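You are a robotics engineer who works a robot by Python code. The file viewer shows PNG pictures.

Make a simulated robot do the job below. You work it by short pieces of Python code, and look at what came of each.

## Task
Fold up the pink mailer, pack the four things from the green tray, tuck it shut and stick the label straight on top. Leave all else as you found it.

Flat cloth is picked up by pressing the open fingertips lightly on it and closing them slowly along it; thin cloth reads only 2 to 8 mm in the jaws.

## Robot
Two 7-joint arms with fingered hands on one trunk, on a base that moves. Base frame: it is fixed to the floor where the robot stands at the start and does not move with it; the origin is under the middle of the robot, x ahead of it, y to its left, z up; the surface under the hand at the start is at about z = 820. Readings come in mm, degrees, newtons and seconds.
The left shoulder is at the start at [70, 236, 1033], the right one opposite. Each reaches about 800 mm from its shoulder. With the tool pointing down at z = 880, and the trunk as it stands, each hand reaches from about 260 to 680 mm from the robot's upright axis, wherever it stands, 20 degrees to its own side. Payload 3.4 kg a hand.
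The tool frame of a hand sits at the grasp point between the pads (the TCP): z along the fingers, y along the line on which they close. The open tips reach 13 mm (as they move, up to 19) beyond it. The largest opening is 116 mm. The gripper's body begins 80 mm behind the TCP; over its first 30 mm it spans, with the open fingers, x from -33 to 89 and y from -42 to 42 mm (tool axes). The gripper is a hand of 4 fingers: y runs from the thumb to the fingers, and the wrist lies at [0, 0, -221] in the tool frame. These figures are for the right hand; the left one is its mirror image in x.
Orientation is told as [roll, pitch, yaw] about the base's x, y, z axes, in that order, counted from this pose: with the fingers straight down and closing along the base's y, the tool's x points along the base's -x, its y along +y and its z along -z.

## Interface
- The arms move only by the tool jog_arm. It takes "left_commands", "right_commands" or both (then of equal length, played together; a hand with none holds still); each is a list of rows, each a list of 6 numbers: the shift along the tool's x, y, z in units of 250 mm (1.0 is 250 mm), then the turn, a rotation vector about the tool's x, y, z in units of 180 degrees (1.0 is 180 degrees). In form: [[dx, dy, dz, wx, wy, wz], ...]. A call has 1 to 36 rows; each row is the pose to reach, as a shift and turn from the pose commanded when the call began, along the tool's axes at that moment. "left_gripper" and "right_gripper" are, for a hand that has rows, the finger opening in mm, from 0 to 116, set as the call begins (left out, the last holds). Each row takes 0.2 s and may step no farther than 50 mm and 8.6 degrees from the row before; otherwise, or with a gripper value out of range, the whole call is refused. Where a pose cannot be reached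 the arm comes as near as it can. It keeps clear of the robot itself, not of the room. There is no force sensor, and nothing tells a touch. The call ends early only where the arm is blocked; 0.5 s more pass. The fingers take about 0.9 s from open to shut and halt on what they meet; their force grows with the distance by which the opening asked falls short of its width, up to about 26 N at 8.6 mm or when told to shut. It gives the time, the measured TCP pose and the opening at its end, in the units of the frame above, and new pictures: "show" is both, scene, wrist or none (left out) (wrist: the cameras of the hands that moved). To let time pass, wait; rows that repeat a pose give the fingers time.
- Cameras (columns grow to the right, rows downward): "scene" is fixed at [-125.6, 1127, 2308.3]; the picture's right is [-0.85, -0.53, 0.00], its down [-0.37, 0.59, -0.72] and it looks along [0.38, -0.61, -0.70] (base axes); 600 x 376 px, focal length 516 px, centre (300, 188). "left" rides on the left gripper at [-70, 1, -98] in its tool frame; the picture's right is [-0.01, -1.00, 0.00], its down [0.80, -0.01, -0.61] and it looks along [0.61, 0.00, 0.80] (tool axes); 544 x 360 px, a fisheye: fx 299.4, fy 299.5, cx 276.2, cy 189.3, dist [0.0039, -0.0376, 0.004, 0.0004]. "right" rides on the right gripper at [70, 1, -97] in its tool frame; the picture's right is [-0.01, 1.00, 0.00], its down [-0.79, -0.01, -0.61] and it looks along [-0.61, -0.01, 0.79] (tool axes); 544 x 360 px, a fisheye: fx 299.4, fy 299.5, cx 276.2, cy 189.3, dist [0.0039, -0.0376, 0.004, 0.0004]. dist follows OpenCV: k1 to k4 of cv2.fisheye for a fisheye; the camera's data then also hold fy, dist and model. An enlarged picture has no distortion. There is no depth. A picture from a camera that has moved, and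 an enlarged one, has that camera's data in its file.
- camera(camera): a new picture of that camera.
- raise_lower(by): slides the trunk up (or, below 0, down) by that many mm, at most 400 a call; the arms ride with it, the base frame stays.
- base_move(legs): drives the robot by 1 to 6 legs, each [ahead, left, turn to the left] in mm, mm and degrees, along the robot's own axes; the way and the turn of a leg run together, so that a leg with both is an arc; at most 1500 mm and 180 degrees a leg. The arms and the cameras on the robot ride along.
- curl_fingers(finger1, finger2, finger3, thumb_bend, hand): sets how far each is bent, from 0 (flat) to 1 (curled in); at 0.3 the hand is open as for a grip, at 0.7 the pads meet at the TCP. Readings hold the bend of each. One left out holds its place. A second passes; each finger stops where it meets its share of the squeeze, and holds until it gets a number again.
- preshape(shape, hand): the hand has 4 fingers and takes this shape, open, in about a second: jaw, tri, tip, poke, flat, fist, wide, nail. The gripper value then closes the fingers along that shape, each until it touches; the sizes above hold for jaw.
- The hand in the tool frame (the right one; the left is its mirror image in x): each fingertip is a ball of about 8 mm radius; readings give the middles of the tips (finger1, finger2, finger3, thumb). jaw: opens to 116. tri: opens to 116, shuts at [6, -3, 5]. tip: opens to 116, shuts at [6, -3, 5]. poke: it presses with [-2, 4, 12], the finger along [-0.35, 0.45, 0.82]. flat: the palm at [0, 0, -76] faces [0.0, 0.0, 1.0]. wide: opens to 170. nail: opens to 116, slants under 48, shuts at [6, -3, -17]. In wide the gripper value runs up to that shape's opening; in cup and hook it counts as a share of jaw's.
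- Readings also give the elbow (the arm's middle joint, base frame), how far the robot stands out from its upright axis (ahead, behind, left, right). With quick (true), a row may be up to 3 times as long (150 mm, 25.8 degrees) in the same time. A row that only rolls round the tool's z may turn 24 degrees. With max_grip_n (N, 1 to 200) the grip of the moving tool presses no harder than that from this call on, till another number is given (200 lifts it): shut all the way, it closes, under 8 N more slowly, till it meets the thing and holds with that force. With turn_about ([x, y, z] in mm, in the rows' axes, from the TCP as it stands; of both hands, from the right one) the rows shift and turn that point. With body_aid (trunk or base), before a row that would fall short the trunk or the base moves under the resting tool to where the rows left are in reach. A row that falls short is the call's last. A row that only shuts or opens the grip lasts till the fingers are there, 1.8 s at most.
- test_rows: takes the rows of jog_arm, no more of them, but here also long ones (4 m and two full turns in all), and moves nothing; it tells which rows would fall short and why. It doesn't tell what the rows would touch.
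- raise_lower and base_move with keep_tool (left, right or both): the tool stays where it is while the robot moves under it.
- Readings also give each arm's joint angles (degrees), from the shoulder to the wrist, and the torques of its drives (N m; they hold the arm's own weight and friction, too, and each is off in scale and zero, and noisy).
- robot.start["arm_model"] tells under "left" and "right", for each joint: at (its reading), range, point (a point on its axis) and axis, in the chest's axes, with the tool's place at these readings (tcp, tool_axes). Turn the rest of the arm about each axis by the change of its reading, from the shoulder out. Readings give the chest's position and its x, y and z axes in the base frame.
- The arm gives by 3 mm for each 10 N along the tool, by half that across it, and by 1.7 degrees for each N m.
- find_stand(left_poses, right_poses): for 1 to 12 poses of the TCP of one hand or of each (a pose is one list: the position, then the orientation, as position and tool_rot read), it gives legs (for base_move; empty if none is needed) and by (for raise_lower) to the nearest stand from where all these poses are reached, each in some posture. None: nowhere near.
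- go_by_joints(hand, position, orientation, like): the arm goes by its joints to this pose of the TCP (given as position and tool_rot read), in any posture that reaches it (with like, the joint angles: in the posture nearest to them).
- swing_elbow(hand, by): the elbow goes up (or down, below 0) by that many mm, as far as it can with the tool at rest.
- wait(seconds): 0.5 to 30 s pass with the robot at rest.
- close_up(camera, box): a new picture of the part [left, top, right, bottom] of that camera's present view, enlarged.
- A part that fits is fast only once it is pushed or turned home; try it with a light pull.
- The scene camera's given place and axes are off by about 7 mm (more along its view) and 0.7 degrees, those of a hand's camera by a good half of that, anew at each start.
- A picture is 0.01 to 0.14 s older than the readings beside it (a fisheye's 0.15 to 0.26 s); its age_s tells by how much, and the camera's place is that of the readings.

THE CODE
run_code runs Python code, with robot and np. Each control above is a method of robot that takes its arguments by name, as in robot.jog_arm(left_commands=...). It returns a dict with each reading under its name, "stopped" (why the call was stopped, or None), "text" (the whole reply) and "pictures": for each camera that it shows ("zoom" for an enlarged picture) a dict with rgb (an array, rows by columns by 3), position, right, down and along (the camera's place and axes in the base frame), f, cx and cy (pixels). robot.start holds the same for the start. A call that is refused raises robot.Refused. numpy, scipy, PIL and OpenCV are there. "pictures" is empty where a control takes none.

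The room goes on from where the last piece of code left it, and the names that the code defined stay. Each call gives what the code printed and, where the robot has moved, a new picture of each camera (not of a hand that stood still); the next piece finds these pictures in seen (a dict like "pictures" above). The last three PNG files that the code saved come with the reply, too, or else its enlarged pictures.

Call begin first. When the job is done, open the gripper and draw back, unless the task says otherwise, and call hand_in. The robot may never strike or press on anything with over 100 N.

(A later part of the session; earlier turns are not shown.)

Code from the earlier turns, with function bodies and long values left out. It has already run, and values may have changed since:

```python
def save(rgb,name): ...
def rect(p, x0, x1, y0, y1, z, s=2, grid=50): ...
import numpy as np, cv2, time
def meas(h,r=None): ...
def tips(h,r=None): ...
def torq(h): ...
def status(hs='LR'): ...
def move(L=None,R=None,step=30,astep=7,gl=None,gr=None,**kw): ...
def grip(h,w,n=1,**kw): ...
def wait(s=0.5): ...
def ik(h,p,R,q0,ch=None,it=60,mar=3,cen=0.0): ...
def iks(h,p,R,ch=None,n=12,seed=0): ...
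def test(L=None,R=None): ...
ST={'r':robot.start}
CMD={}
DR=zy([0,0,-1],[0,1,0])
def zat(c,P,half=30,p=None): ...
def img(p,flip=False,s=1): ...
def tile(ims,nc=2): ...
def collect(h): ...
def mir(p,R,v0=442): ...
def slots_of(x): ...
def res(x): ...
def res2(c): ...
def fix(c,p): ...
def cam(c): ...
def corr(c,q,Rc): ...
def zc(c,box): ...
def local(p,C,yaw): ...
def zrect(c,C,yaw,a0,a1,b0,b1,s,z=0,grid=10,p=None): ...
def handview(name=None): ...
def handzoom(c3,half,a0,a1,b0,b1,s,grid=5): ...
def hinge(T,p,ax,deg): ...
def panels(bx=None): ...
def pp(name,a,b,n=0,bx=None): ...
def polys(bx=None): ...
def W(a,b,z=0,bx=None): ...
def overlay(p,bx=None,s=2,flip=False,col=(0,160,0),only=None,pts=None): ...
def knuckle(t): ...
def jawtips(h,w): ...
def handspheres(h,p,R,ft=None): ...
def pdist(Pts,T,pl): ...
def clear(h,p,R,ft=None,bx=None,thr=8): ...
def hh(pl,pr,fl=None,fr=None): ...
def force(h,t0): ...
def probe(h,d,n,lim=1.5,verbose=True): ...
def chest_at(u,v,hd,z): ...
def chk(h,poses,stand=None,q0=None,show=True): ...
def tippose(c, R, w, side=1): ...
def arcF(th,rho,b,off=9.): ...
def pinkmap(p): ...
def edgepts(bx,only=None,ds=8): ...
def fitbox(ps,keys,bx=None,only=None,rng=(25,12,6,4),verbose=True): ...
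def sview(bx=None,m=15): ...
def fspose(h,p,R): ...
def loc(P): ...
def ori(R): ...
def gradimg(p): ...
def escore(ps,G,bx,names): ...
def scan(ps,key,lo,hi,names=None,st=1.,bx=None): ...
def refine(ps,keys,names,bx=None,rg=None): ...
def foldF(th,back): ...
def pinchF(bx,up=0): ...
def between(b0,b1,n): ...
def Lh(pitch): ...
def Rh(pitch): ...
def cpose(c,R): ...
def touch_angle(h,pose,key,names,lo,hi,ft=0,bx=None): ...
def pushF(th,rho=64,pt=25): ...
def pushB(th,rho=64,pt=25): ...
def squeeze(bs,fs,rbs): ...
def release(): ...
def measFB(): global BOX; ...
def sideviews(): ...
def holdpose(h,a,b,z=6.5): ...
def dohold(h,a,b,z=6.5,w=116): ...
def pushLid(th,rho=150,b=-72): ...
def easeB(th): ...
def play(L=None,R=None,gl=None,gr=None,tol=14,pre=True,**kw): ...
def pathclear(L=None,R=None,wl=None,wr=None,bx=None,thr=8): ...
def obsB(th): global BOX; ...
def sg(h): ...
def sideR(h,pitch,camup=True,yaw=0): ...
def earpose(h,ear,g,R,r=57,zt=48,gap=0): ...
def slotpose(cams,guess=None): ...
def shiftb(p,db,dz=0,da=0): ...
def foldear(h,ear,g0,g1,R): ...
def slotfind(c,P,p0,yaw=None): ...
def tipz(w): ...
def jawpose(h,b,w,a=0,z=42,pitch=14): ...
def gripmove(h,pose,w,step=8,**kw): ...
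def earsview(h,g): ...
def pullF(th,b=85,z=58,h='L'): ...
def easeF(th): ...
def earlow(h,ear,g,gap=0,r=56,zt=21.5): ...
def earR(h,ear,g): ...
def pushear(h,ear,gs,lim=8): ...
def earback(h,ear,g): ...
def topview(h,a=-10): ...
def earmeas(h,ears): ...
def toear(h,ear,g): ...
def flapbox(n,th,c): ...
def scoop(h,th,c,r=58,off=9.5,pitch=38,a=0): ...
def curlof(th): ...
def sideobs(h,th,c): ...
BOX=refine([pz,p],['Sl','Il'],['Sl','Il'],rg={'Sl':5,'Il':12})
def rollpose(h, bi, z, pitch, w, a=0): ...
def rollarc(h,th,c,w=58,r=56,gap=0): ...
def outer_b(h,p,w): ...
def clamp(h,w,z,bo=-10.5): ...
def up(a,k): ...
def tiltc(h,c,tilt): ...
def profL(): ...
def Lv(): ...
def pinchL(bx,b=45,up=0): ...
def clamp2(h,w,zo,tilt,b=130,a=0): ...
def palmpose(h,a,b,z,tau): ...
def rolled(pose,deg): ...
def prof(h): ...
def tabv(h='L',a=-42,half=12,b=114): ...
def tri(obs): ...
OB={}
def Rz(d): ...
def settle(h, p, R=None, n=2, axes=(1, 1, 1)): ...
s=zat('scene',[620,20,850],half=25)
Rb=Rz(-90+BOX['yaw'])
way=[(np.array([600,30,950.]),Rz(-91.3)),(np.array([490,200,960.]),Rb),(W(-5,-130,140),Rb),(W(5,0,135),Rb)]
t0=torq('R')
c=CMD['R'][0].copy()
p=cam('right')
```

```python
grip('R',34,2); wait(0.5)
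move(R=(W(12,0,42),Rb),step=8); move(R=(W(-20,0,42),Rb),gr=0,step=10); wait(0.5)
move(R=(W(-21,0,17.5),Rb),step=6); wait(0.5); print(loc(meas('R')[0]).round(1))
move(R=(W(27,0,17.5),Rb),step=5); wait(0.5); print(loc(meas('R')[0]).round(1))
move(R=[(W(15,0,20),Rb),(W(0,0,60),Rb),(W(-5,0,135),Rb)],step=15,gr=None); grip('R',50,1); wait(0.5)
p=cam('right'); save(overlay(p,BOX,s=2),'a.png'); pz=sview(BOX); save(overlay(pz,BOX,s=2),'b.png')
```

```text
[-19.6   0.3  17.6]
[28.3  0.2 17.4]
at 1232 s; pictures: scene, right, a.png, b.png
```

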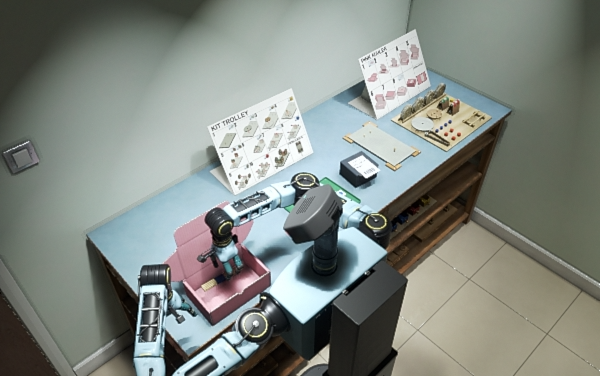

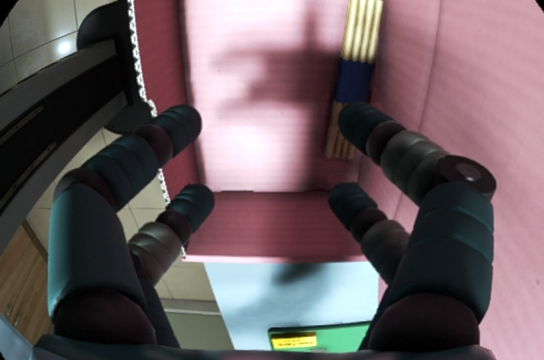

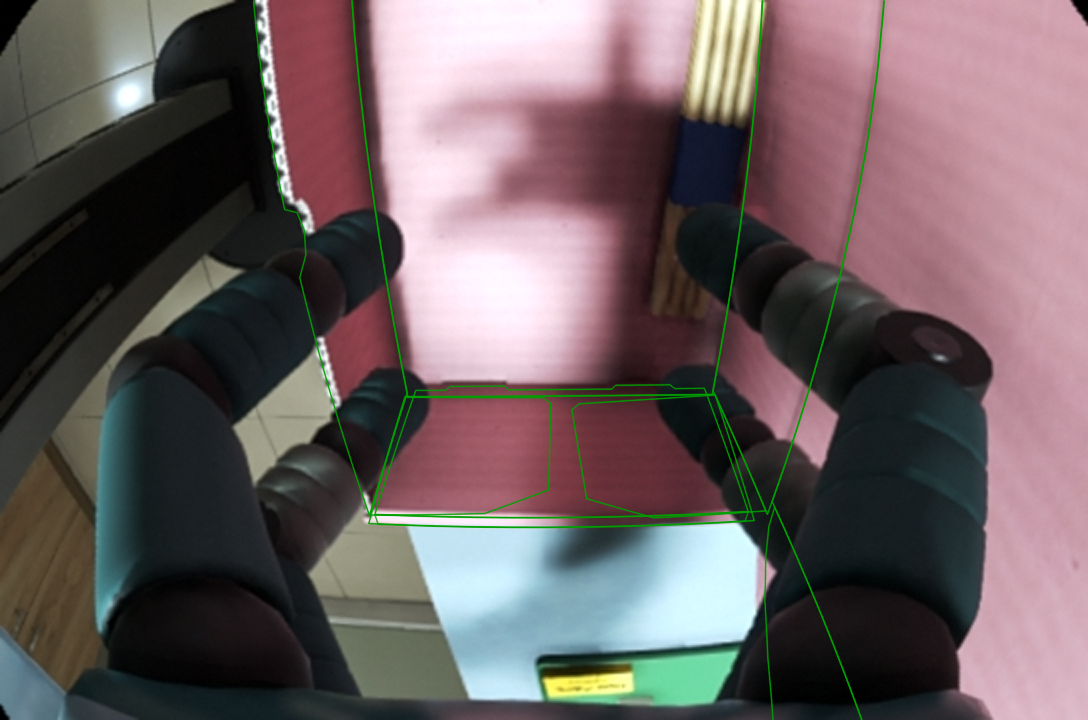

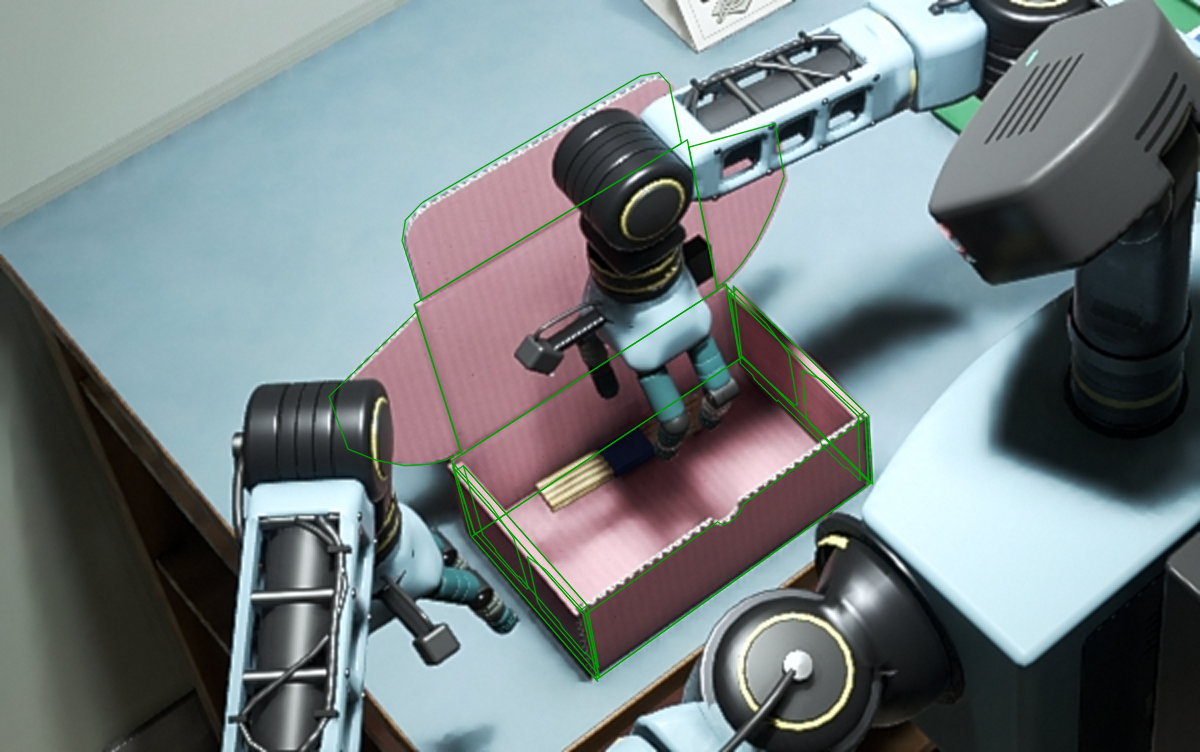

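```python
move(R=[(W(-10,-130,140),Rb),(np.array([490,220,960.]),Rz(-45)),(np.array([503,85,930.]),Rz(4.9))],gr=66,step=28,astep=8)
move(R=(np.array([502.5,86,866.]),Rz(4.9)),step=15); wait(); print(settle('R',[502.5,86,866]))
p=cam('right'); save(overlay(p,BOX,s=2,only=['Sr'],pts=list(OB['hub'])+[t-[0,0,t[2]-833] for t in tips('R')]),'a.png')
t0=torq('R'); c=CMD['R'][0].copy()
for dz in (14,17,19,21,23):
    move(R=(c-[0,0,dz],None),step=4); wait(0.5); m=meas('R')[0]; f=force('R',t0); print(dz,m.round(1),(m-CMD['R'][0]).round(1),f.round(1))
    if f[2]<-3.5: break
print(np.round(tips('R'),1)); p=cam('right'); save(img(p,s=2),'b.png')
```

```text
[-0.07364368 -0.37373955 -0.7       ]
14 [502.6  83.3 851.8] [ 1.  -3.  -0.4] [-0.6 -0.6  1.3]
17 [501.7  83.9 847.9] [ 0.  -2.4 -1.3] [-0.6 -0.6  0.9]
19 [502.6  84.2 846.4] [ 1.  -2.  -0.8] [-0.8 -0.3  0.8]
21 [502.5  83.6 845.3] [ 0.8 -2.7  0.1] [-0.6 -0.5  0.5]
23 [502.5  84.9 843.5] [ 0.9 -1.3  0.3] [-1.  -0.3 -1.5]
[[480.2 124.4 839.8]
 [517.9 126.4 839.7]
 [524.7  45.9 839.7]
 [487.5  41.7 838.2]]
at 1247 s; pictures: scene, right, a.png, b.png
```

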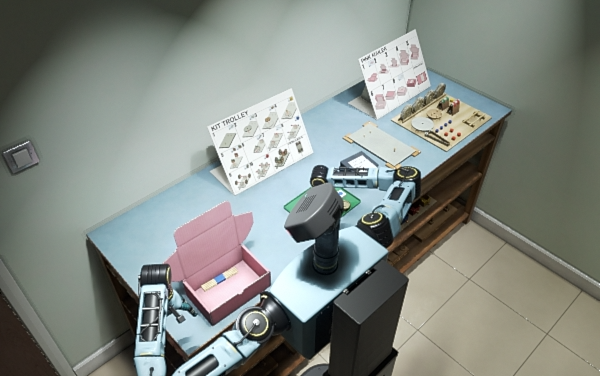

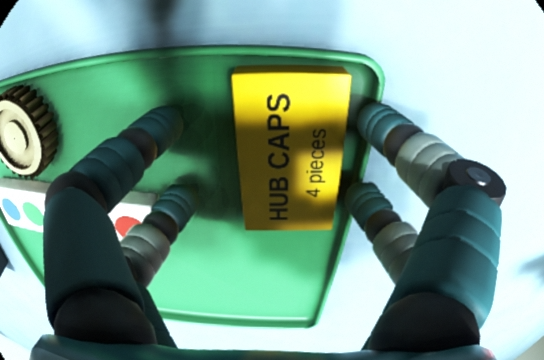

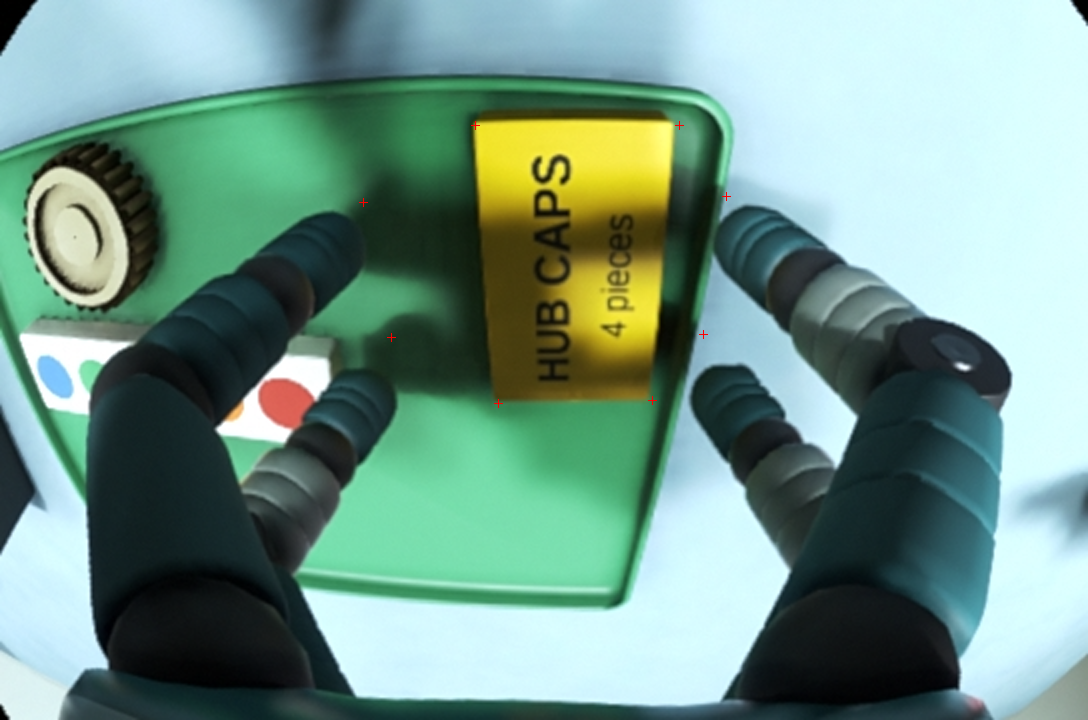

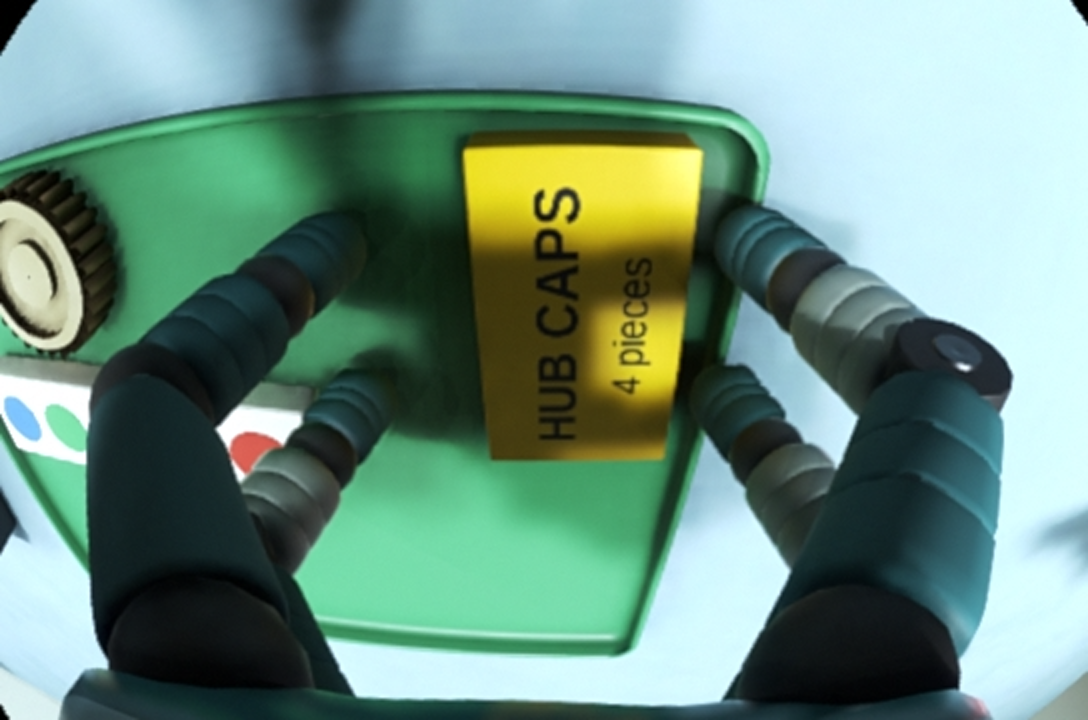

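```python
c=CMD['R'][0].copy()
move(R=[(c+[0,0,1],None),(c+[-2,-19,1],None)],step=3); wait(0.5); print(meas('R')[0].round(1),force('R',t0).round(1))
p=cam('right'); save(rect(p,450,580,20,140,836.5,5,10),'a.png')
```

```text
[501.3  66.5 844.5] [-0.8 -2.1 -0.3]
at 1250 s; pictures: scene, right, a.png
```

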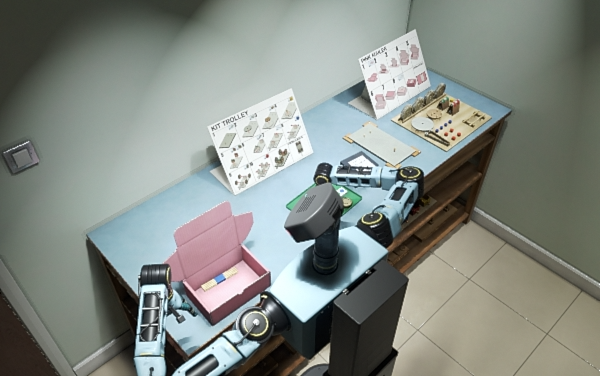

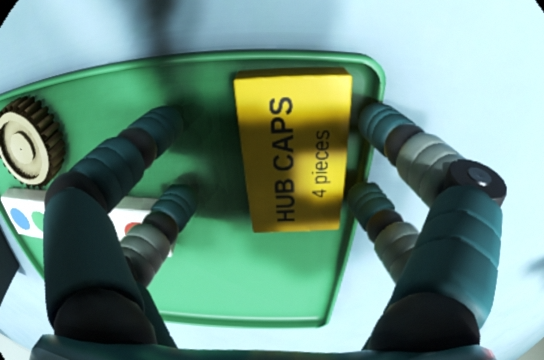

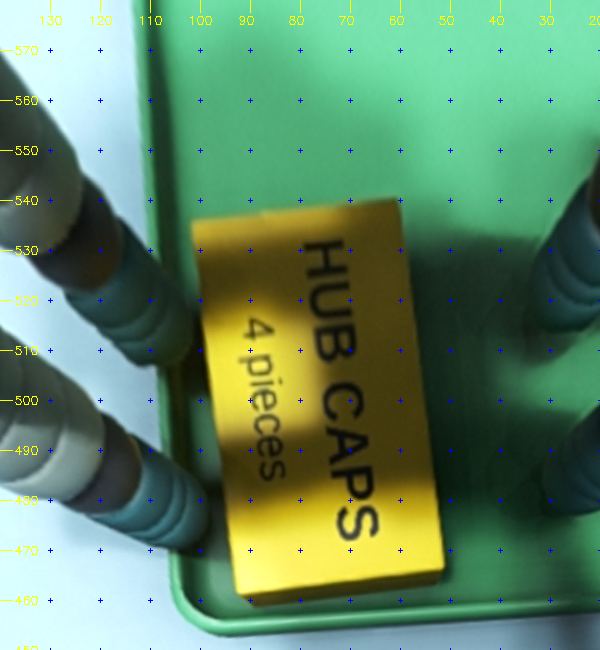

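```python
move(R=[(c+[-2,-19,0],None),(c+[0,0,0],None)],step=3); wait(0.5); print(meas('R')[0].round(1),force('R',t0).round(1))
move(R=(c+[0,0,30],None),step=6); move(R=(np.array([520,10,975.]),DR),gr=116,step=25); wait()
p=cam('right'); save(rect(p,440,700,-160,160,826,3,50),'a.png')
```

```text
[503.1  83.8 841.4] [-0.9 -0.6  1.1]
at 1256 s; pictures: scene, right, a.png
```

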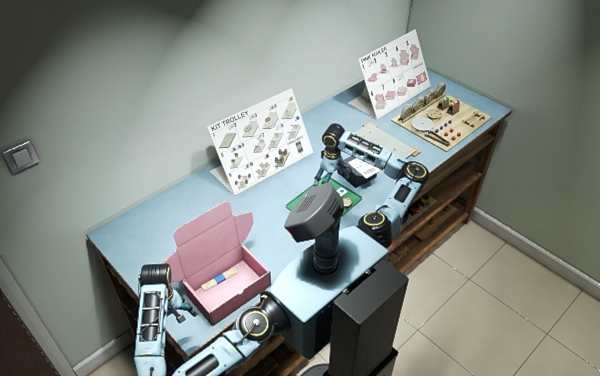

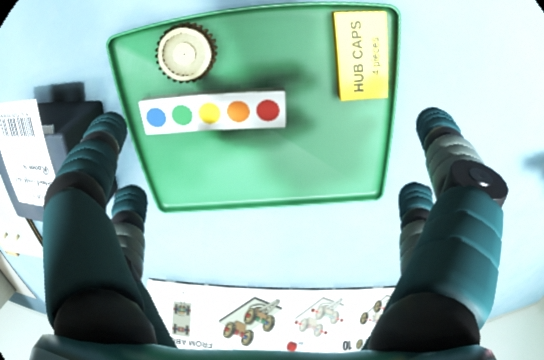

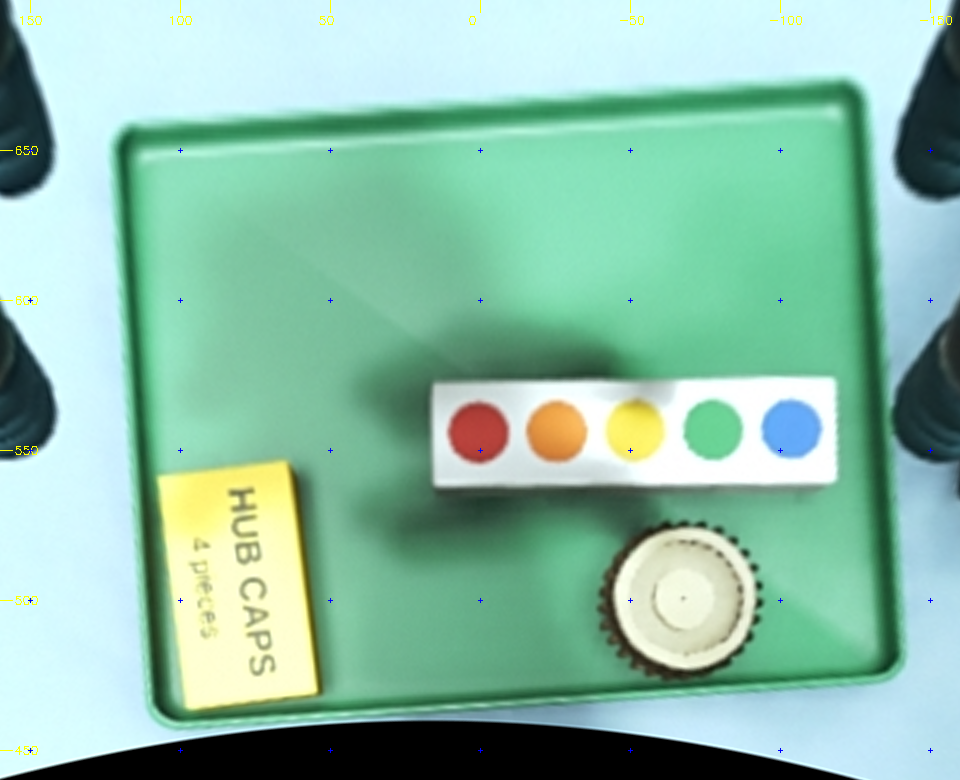

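```python
Rh=Rz(7.2)
move(R=(np.array([503,67,900.]),Rh),gr=66,step=25); move(R=(np.array([503,67,858.]),Rh),step=10); wait(); print(settle('R',[503,66.5,858]))
t0=torq('R'); c=CMD['R'][0].copy(); move(R=(c-[0,0,10.7],None),step=4); wait(0.5); print(settle('R',[503,66.5,847.2],axes=(0,0,1)),force('R',t0).round(1),np.round(tips('R'),1))
c=CMD['R'][0].copy()
for dv in (8,16,22):
    move(R=(c+[dv*0.12,-dv,0],None),step=3); wait(0.5); print(dv,meas('R')[0].round(1),force('R',t0).round(1))
p=cam('right'); save(rect(p,450,580,10,130,836.5,5,10),'a.png')
```

```text
[ 1.54749417 -0.50434765 -0.1       ]
[-1.11886223 -0.60702962  2.5       ] [-0.1  0.2 -0. ] [[478.  103.6 844.5]
 [516.4 109.1 845.1]
 [525.8  27.6 845.1]
 [489.2  22.6 845.3]]
8 [501.4  56.9 849.8] [-0.   0.3 -0.3]
16 [503.2  49.9 849.4] [-0.5 -0.2  0.1]
22 [505.6  43.2 849.7] [-0.3 -0.5 -0.7]
at 1269 s; pictures: scene, right, a.png
```

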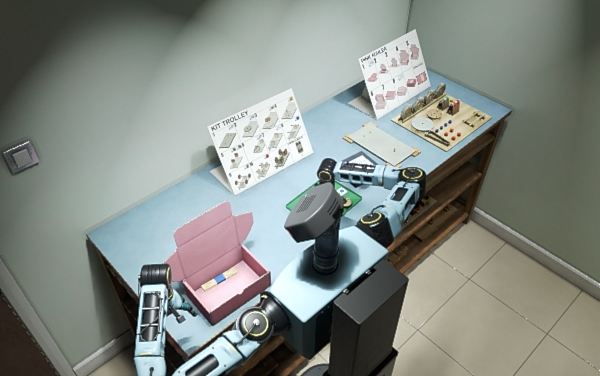

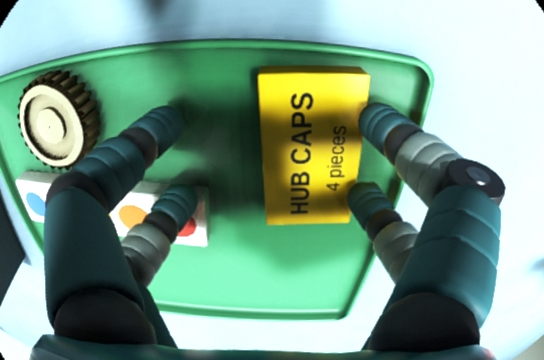

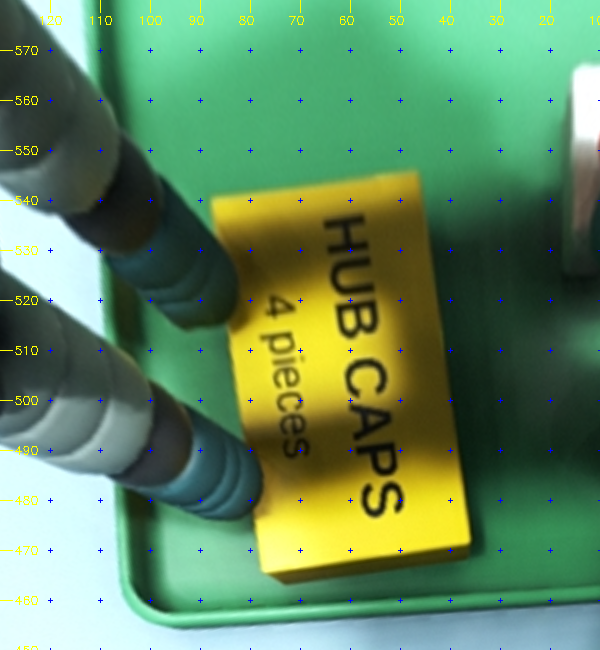

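```python
def pick(P,R,w,n=14,zc=838.3):
    P=np.array(P,float)
    move(R=(np.array([P[0],P[1],max(CMD['R'][0][2],862)]),R),gr=w,step=15); move(R=(np.array([P[0],P[1],858]),R),step=10); wait(); print('settle',settle('R',[P[0],P[1],858]).round(1))
    t0=torq('R'); c=CMD['R'][0].copy()
    for dz in (12,17,19.5,21.5,23.5):
        move(R=(c-[0,0,dz],None),step=4); wait(0.5); m=meas('R')[0]; f=force('R',t0); print(dz,m.round(1),f.round(1))
        if f[2]<-3.5 or m[2]<zc: break
    if m[2]>zc+3: print('too high'); return False
    grip('R',0,2,max_grip_n=n); wait(0.7); print('w',ST['r']['right_gripper_width'],np.round(tips('R'),1).tolist())
    move(R=(CMD['R'][0]+[0,0,30],None),step=5); wait(0.5); print('w',ST['r']['right_gripper_width']); return True
move(R=(CMD['R'][0]+[0,4,14],None),step=5)
pick([506,60],Rz(7.7),52)
p=cam('right'); save(img(p,s=2),'a.png')
```

```text
settle [-0.3  0.8  0.4]
12 [505.8  59.2 846.5] [-0.6 -0.4  0.8]
17 [504.9  59.  841.3] [-0.6 -0.4  0.4]
19.5 [503.9  58.1 837.8] [-0.3 -0.4  0.6]
w 37.7 [[482.2, 80.7, 833.4], [519.4, 85.8, 833.2], [526.3, 36.6, 834.3], [488.8, 30.8, 833.8]]
w 37.7
at 1282 s; pictures: scene, right, a.png
```

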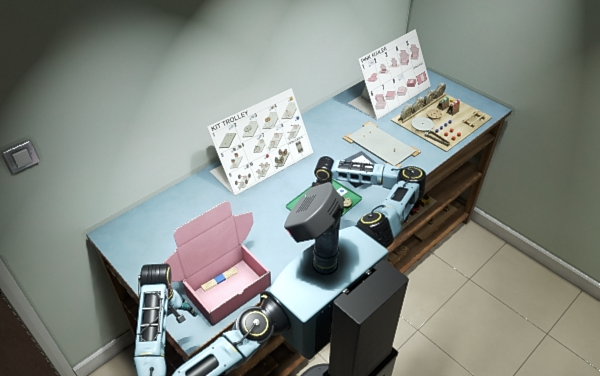

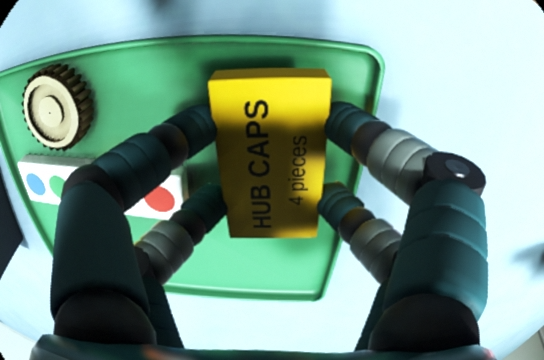

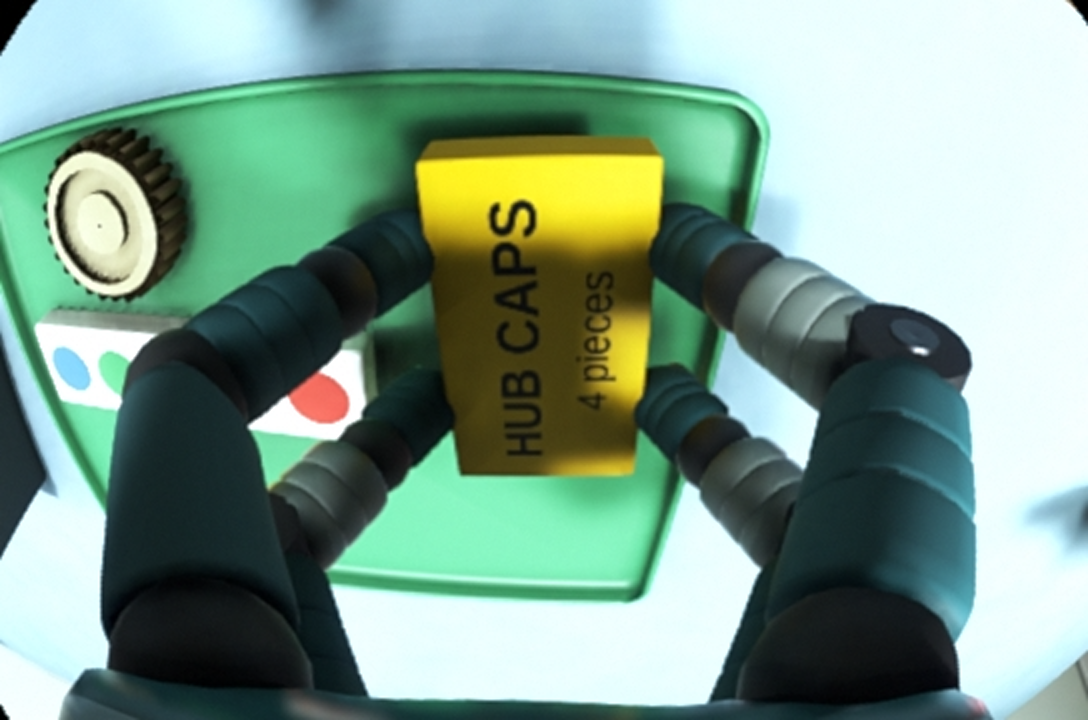

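```python
def place(a,b,R,wopen):
    print('clear',clear('R',W(a,b,17),R,wopen,thr=10))
    cur=CMD['R']; way=[(np.array([cur[0][0],cur[0][1],950.]),cur[1]),(np.array([480,210,960.]),R),(W(min(a,-5),-130,140),R),(W(a,b,135),R)]
    pathclear(R=way); move(R=way,step=22); wait()
    move(R=(W(a,b,42),R),step=12); wait(); print(settle('R',W(a,b,42)).round(1)); t0=torq('R'); c=CMD['R'][0].copy()
    for dz in (19,23,25,27):
        move(R=(c-[0,0,dz],None),step=4); wait(0.5); m=meas('R')[0]; f=force('R',t0); print(dz,loc(m).round(1),f.round(1))
        if f[2]<-3.5 or loc(m)[2]<17.6: break
    if loc(m)[2]>20: print('too high'); return
    grip('R',wopen,2); wait(0.5); move(R=(CMD['R'][0]+[0,0,25],None),step=6); move(R=(W(min(a,0),b*0.8,135),R),step=18); wait(0.5)
place(-4,48,Rz(BOX['yaw']),49)
p=cam('right'); save(overlay(p,BOX,s=2),'a.png')
```

```text
clear ['base-tip0 2', 'eFl-dist0 8', 'eBl-dist1 8', 'Il-dist1 5', 'table-tip0 4']
pathclear n 42 {} hands (83, 'tip1', 'dist0', 41)
[0.5 1.6 0. ]
19 [-2.5 48.8 24.6] [-0.2 -0.4 -0.4]
23 [-3.  46.4 19.4] [-0.2 -0.2 -0.5]
25 [-3.3 47.4 17.7] [-0.5 -0.5 -1.2]
27 [-1.2 47.6 16.1] [-0.1  0.2 -1.6]
at 1305 s; pictures: scene, right, a.png
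```

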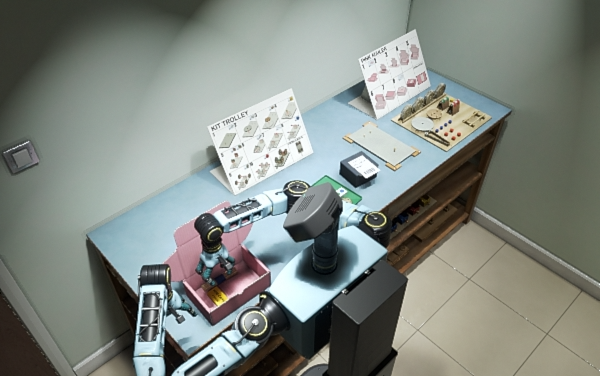

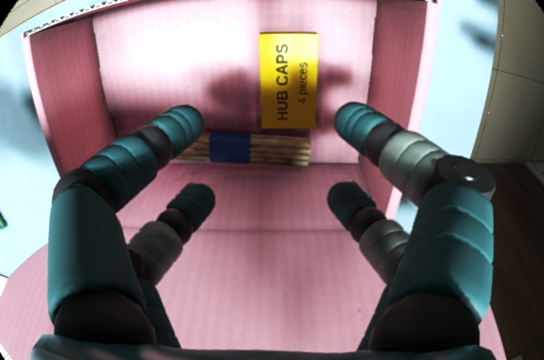

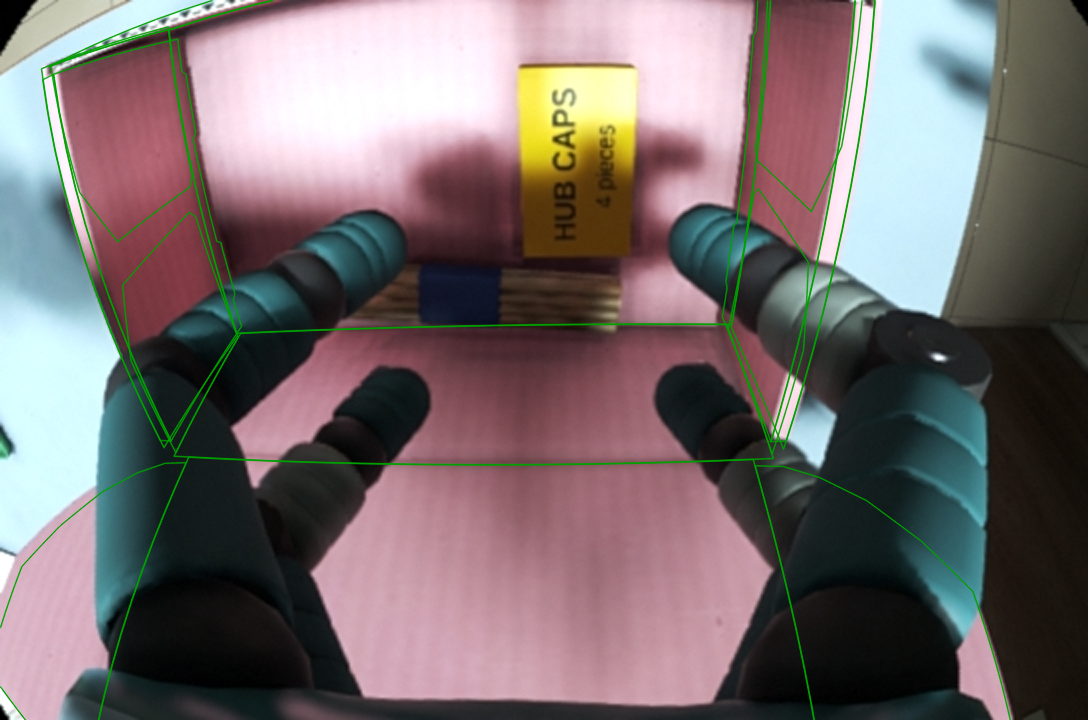

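```python
R0=Rz(BOX['yaw'])
move(R=(W(-3,0,100),R0),gr=0,step=20); move(R=(W(-3,2,40),R0),step=15); wait(); settle('R',W(-2,3,40)); c=CMD['R'][0].copy()
move(R=(c-[0,0,22],None),step=5); move(R=shiftb((c-[0,0,22],R0),25),step=4); wait(0.5); print(loc(meas('R')[0]).round(1))
move(R=[shiftb((c-[0,0,18],R0),15),(W(-3,10,70),R0),(W(-5,0,135),R0)],step=15); grip('R',116,1); wait(0.5)
p=cam('right'); pl_=local(p,W(0,0,0),BOX['yaw']); save(rect(pl_,-80,80,-120,120,14,3,20),'a.png')
move(R=[(W(-10,-130,140),R0),(np.array([480,220,960.]),DR),(np.array([520,-50,940.]),DR)],step=28); wait()
p=cam('right'); save(rect(p,450,600,-150,40,835.5,5,10),'b.png')
```

```text
[-2.4 27.6 18.1]
at 1324 s; pictures: scene, right, a.png, b.png
```

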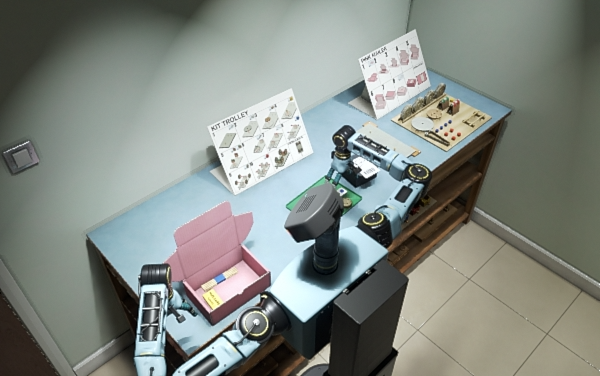

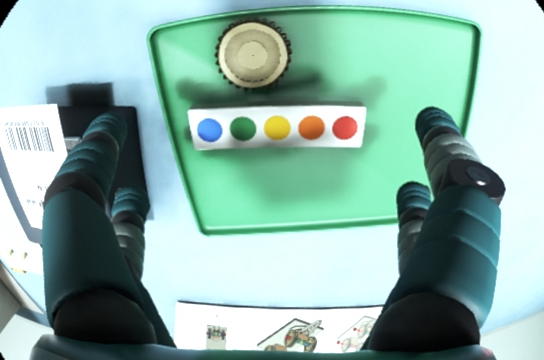

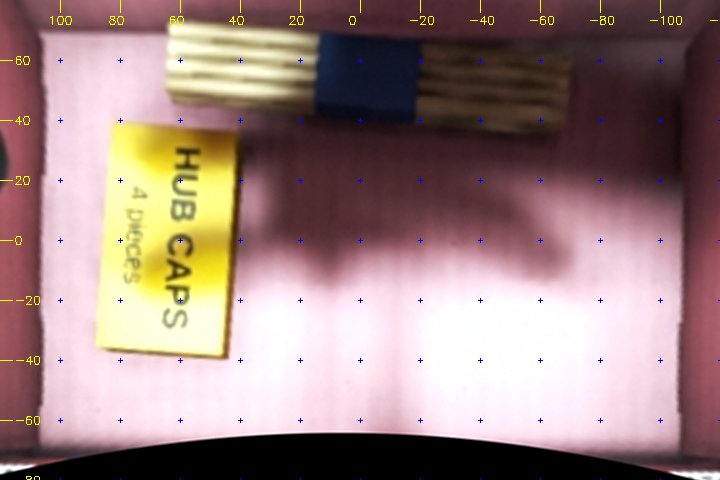

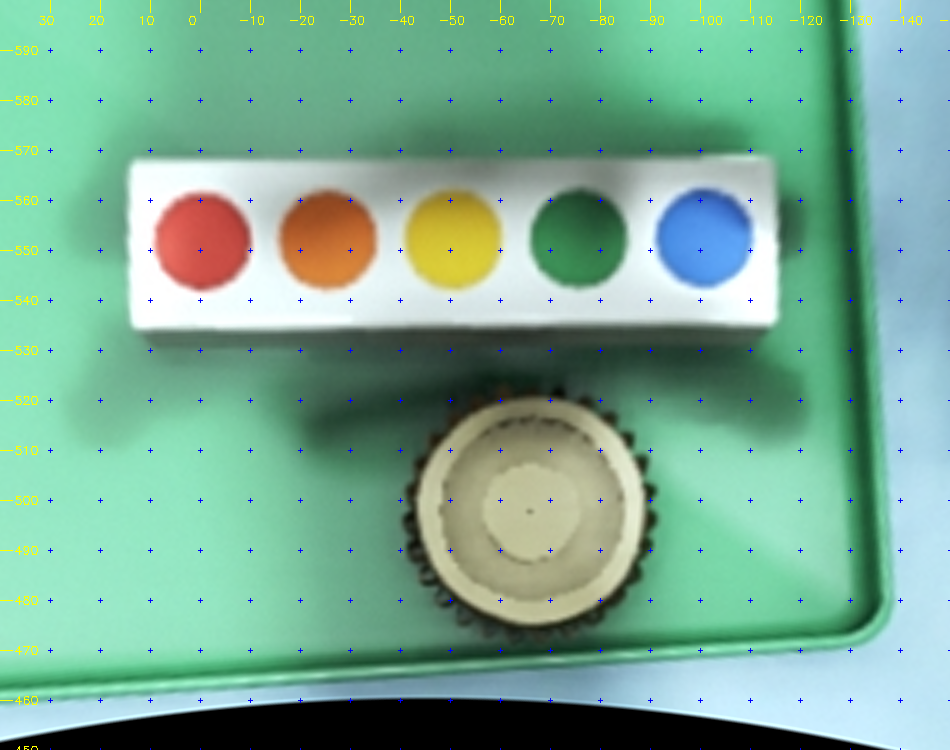

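```python
move(R=[(np.array([540,-30,930.]),Rz(-45)),(np.array([552,-18,900.]),Rz(-89.6))],gr=44,step=20,astep=8)
pick([552.2,-18],Rz(-89.6),44,n=16)
p=cam('right'); save(img(p,s=2),'a.png')
```

```text
settle [ 0.4 -0.8 -1.1]
12 [553.5 -18.5 845. ] [-0.9 -0.6  0.9]
17 [554.4 -19.9 841. ] [-0.9 -0.4  0.8]
19.5 [554.8 -17.5 837.2] [-1.4 -0.1 -0.6]
w 32.0 [[576.9, 1.1, 832.1], [577.1, -36.5, 832.8], [532.5, -35.6, 833.2], [532.4, 2.3, 833.3]]
w 32.0
at 1339 s; pictures: scene, right, a.png
```

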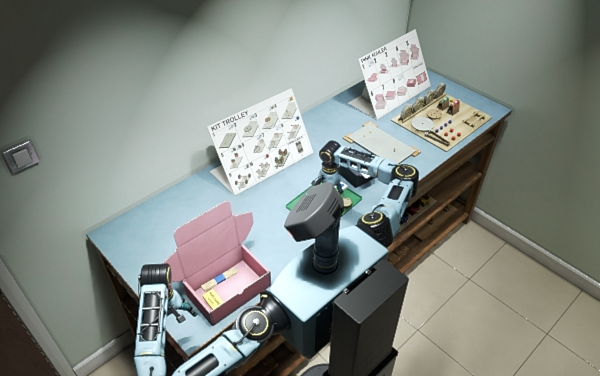

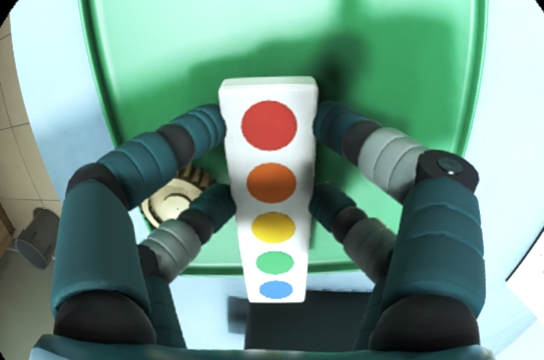

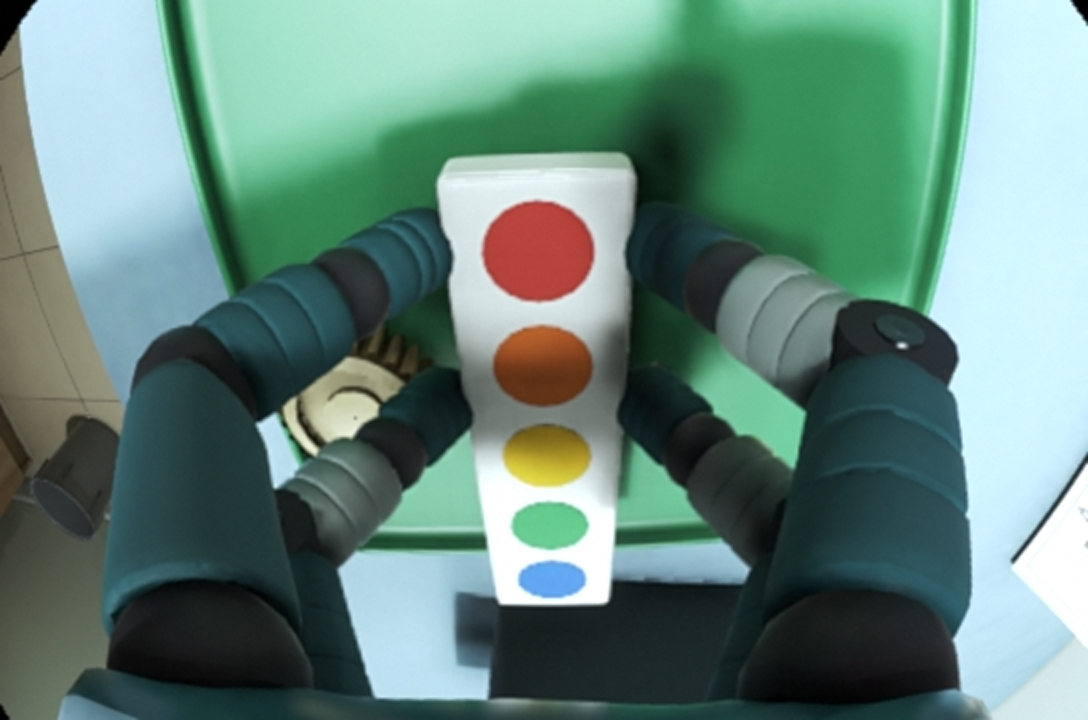

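```python
Rb=Rz(-90+BOX['yaw'])
def place(a,b,R,wopen,out=True):
    print('clear',clear('R',W(a,b,17),R,wopen,thr=10))
    cur=CMD['R']; way=[(np.array([cur[0][0],cur[0][1],950.]),cur[1]),(np.array([480,210,960.]),R),(W(min(a,-5),-130,140),R),(W(a,b,135),R)]
    pathclear(R=way); move(R=way,step=22); wait()
    move(R=(W(a,b,42),R),step=12); wait(); print(settle('R',W(a,b,42)).round(1)); t0=torq('R'); c=CMD['R'][0].copy()
    for dz in (19,23,25,27):
        move(R=(c-[0,0,dz],None),step=4); wait(0.5); m=meas('R')[0]; f=force('R',t0); print(dz,loc(m).round(1),f.round(1))
        if f[2]<-3.5 or loc(m)[2]<17.6: break
    if loc(m)[2]>20: print('too high'); return False
    grip('R',wopen,2); wait(0.5); move(R=(CMD['R'][0]+[0,0,25],None),step=6)
    if out: move(R=(W(min(a,0),b*0.8,135),R),step=18); wait(0.5)
    return True
ok=place(1,3,Rb,41,out=False)
p=cam('right'); save(img(p,s=2),'a.png')
if ok:
    move(R=(W(-28,-30,42),Rb),gr=0,step=10); wait(0.5); print(clear('R',W(-28,-30,18),Rb,0,thr=10))
    move(R=(W(-30,-30,18),Rb),step=6); wait(0.5); print(loc(meas('R')[0]).round(1))
    move(R=(W(-14,-30,17.5),Rb),step=4); wait(0.5); print(loc(meas('R')[0]).round(1))
    move(R=[(W(-22,-30,22),Rb),(W(-15,-25,70),Rb),(W(-10,-20,135),Rb)],step=15)
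    move(R=[(W(-10,-10,135),Rz(-45)),(W(-10,0,135),R0)],gr=116,step=15,astep=8); wait(0.5)
    p=cam('right'); save(rect(local(p,W(0,0,0),BOX['yaw']),-80,80,-120,120,14,3,20),'b.png')
```

```text
clear ['base-tip0 2', 'table-tip0 4']
pathclear n 44 {} hands (110, 'dist1', 'cam', 43)
[ 0.7 -0.  -0.6]
19 [ 0.8  4.1 21.7] [-0.4 -0.  -0.2]
23 [ 2.1  2.5 18.8] [-0.5  0.5 -0.4]
25 [ 2.1  1.2 16.2] [-0.5 -0.1 -0.2]
['base-tip0 3', 'F-dist2 2', 'table-tip0 5']
[-28.6 -30.1  19. ]
[-13.1 -32.1  18.8]
at 1369 s; pictures: scene, right, a.png, b.png
```

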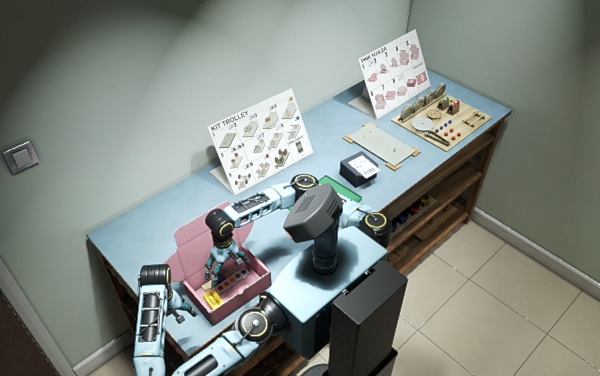

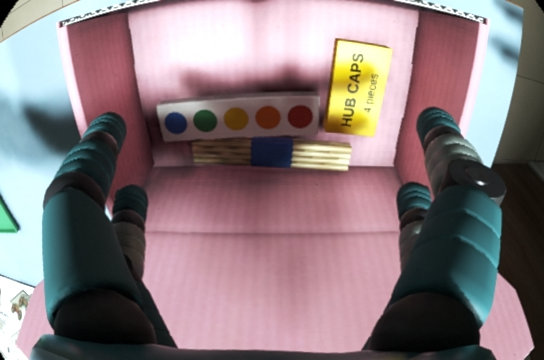

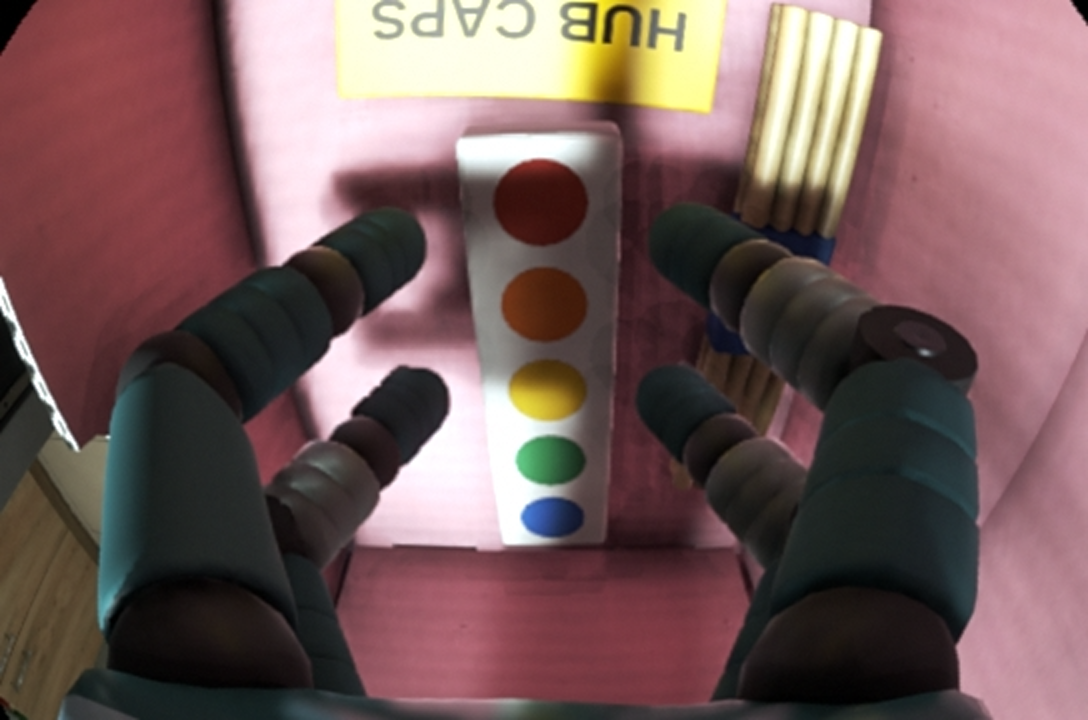

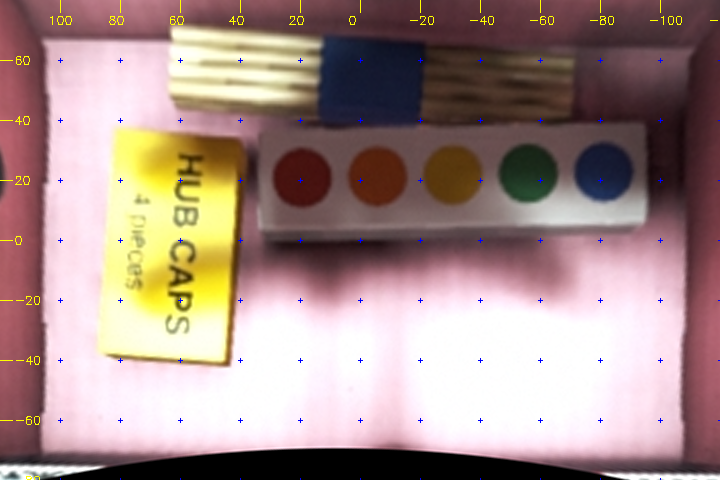

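```python
move(R=[(W(-10,-130,140),R0),(np.array([480,220,960.]),DR),(np.array([510,-66,930.]),DR)],step=28); wait()
p=cam('right'); save(rect(p,450,560,-150,10,836.7,6,10),'b.png')
```

```text
at 1375 s; pictures: scene, right, b.png
```

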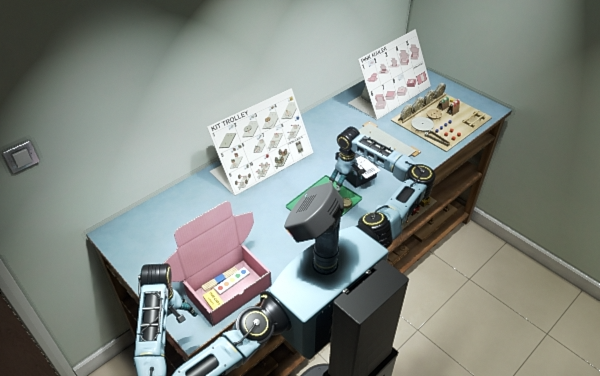

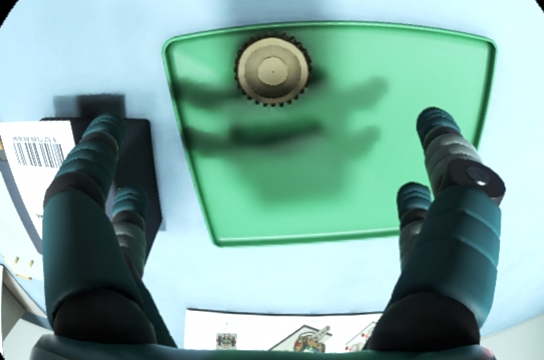

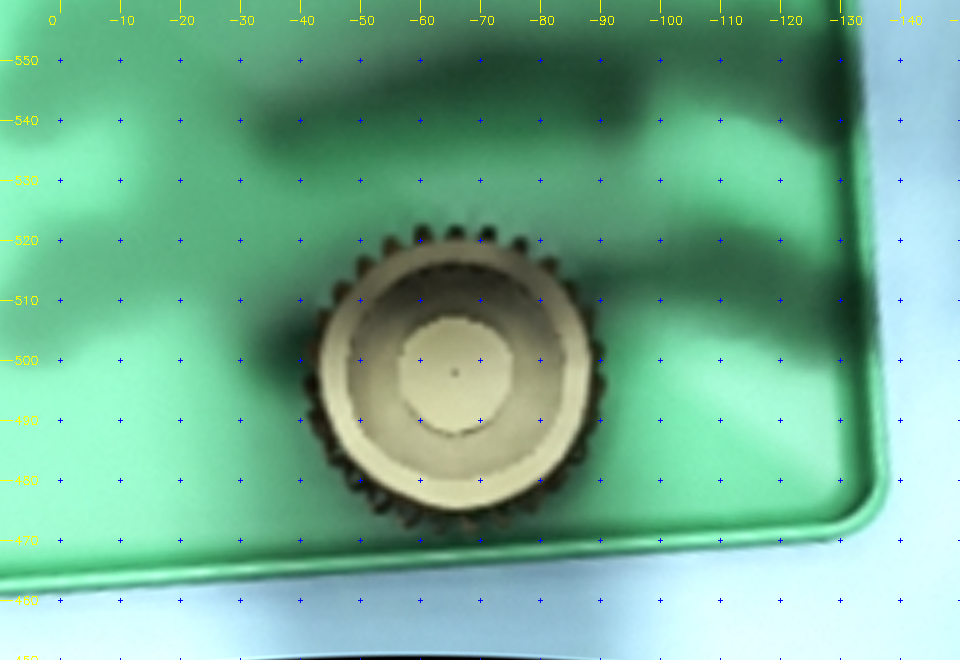

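```python
ok=pick([500.5,-65.5],Rz(3),56,n=14)
p=cam('right'); save(img(p,s=2),'a.png')
```

```text
settle [0.  0.7 0. ]
12 [499.6 -64.5 845.1] [-1.  -0.4  1.1]
17 [499.7 -63.2 839.5] [-0.5 -0.4  0.5]
19.5 [498.8 -64.3 838. ] [-0.9 -0.4  0.9]
w 34.7 [[479.4, -38.7, 833.8], [517.5, -39.5, 833.5], [518.6, -86.0, 834.2], [480.3, -88.3, 833.8]]
w 34.7
at 1388 s; pictures: scene, right, a.png
```

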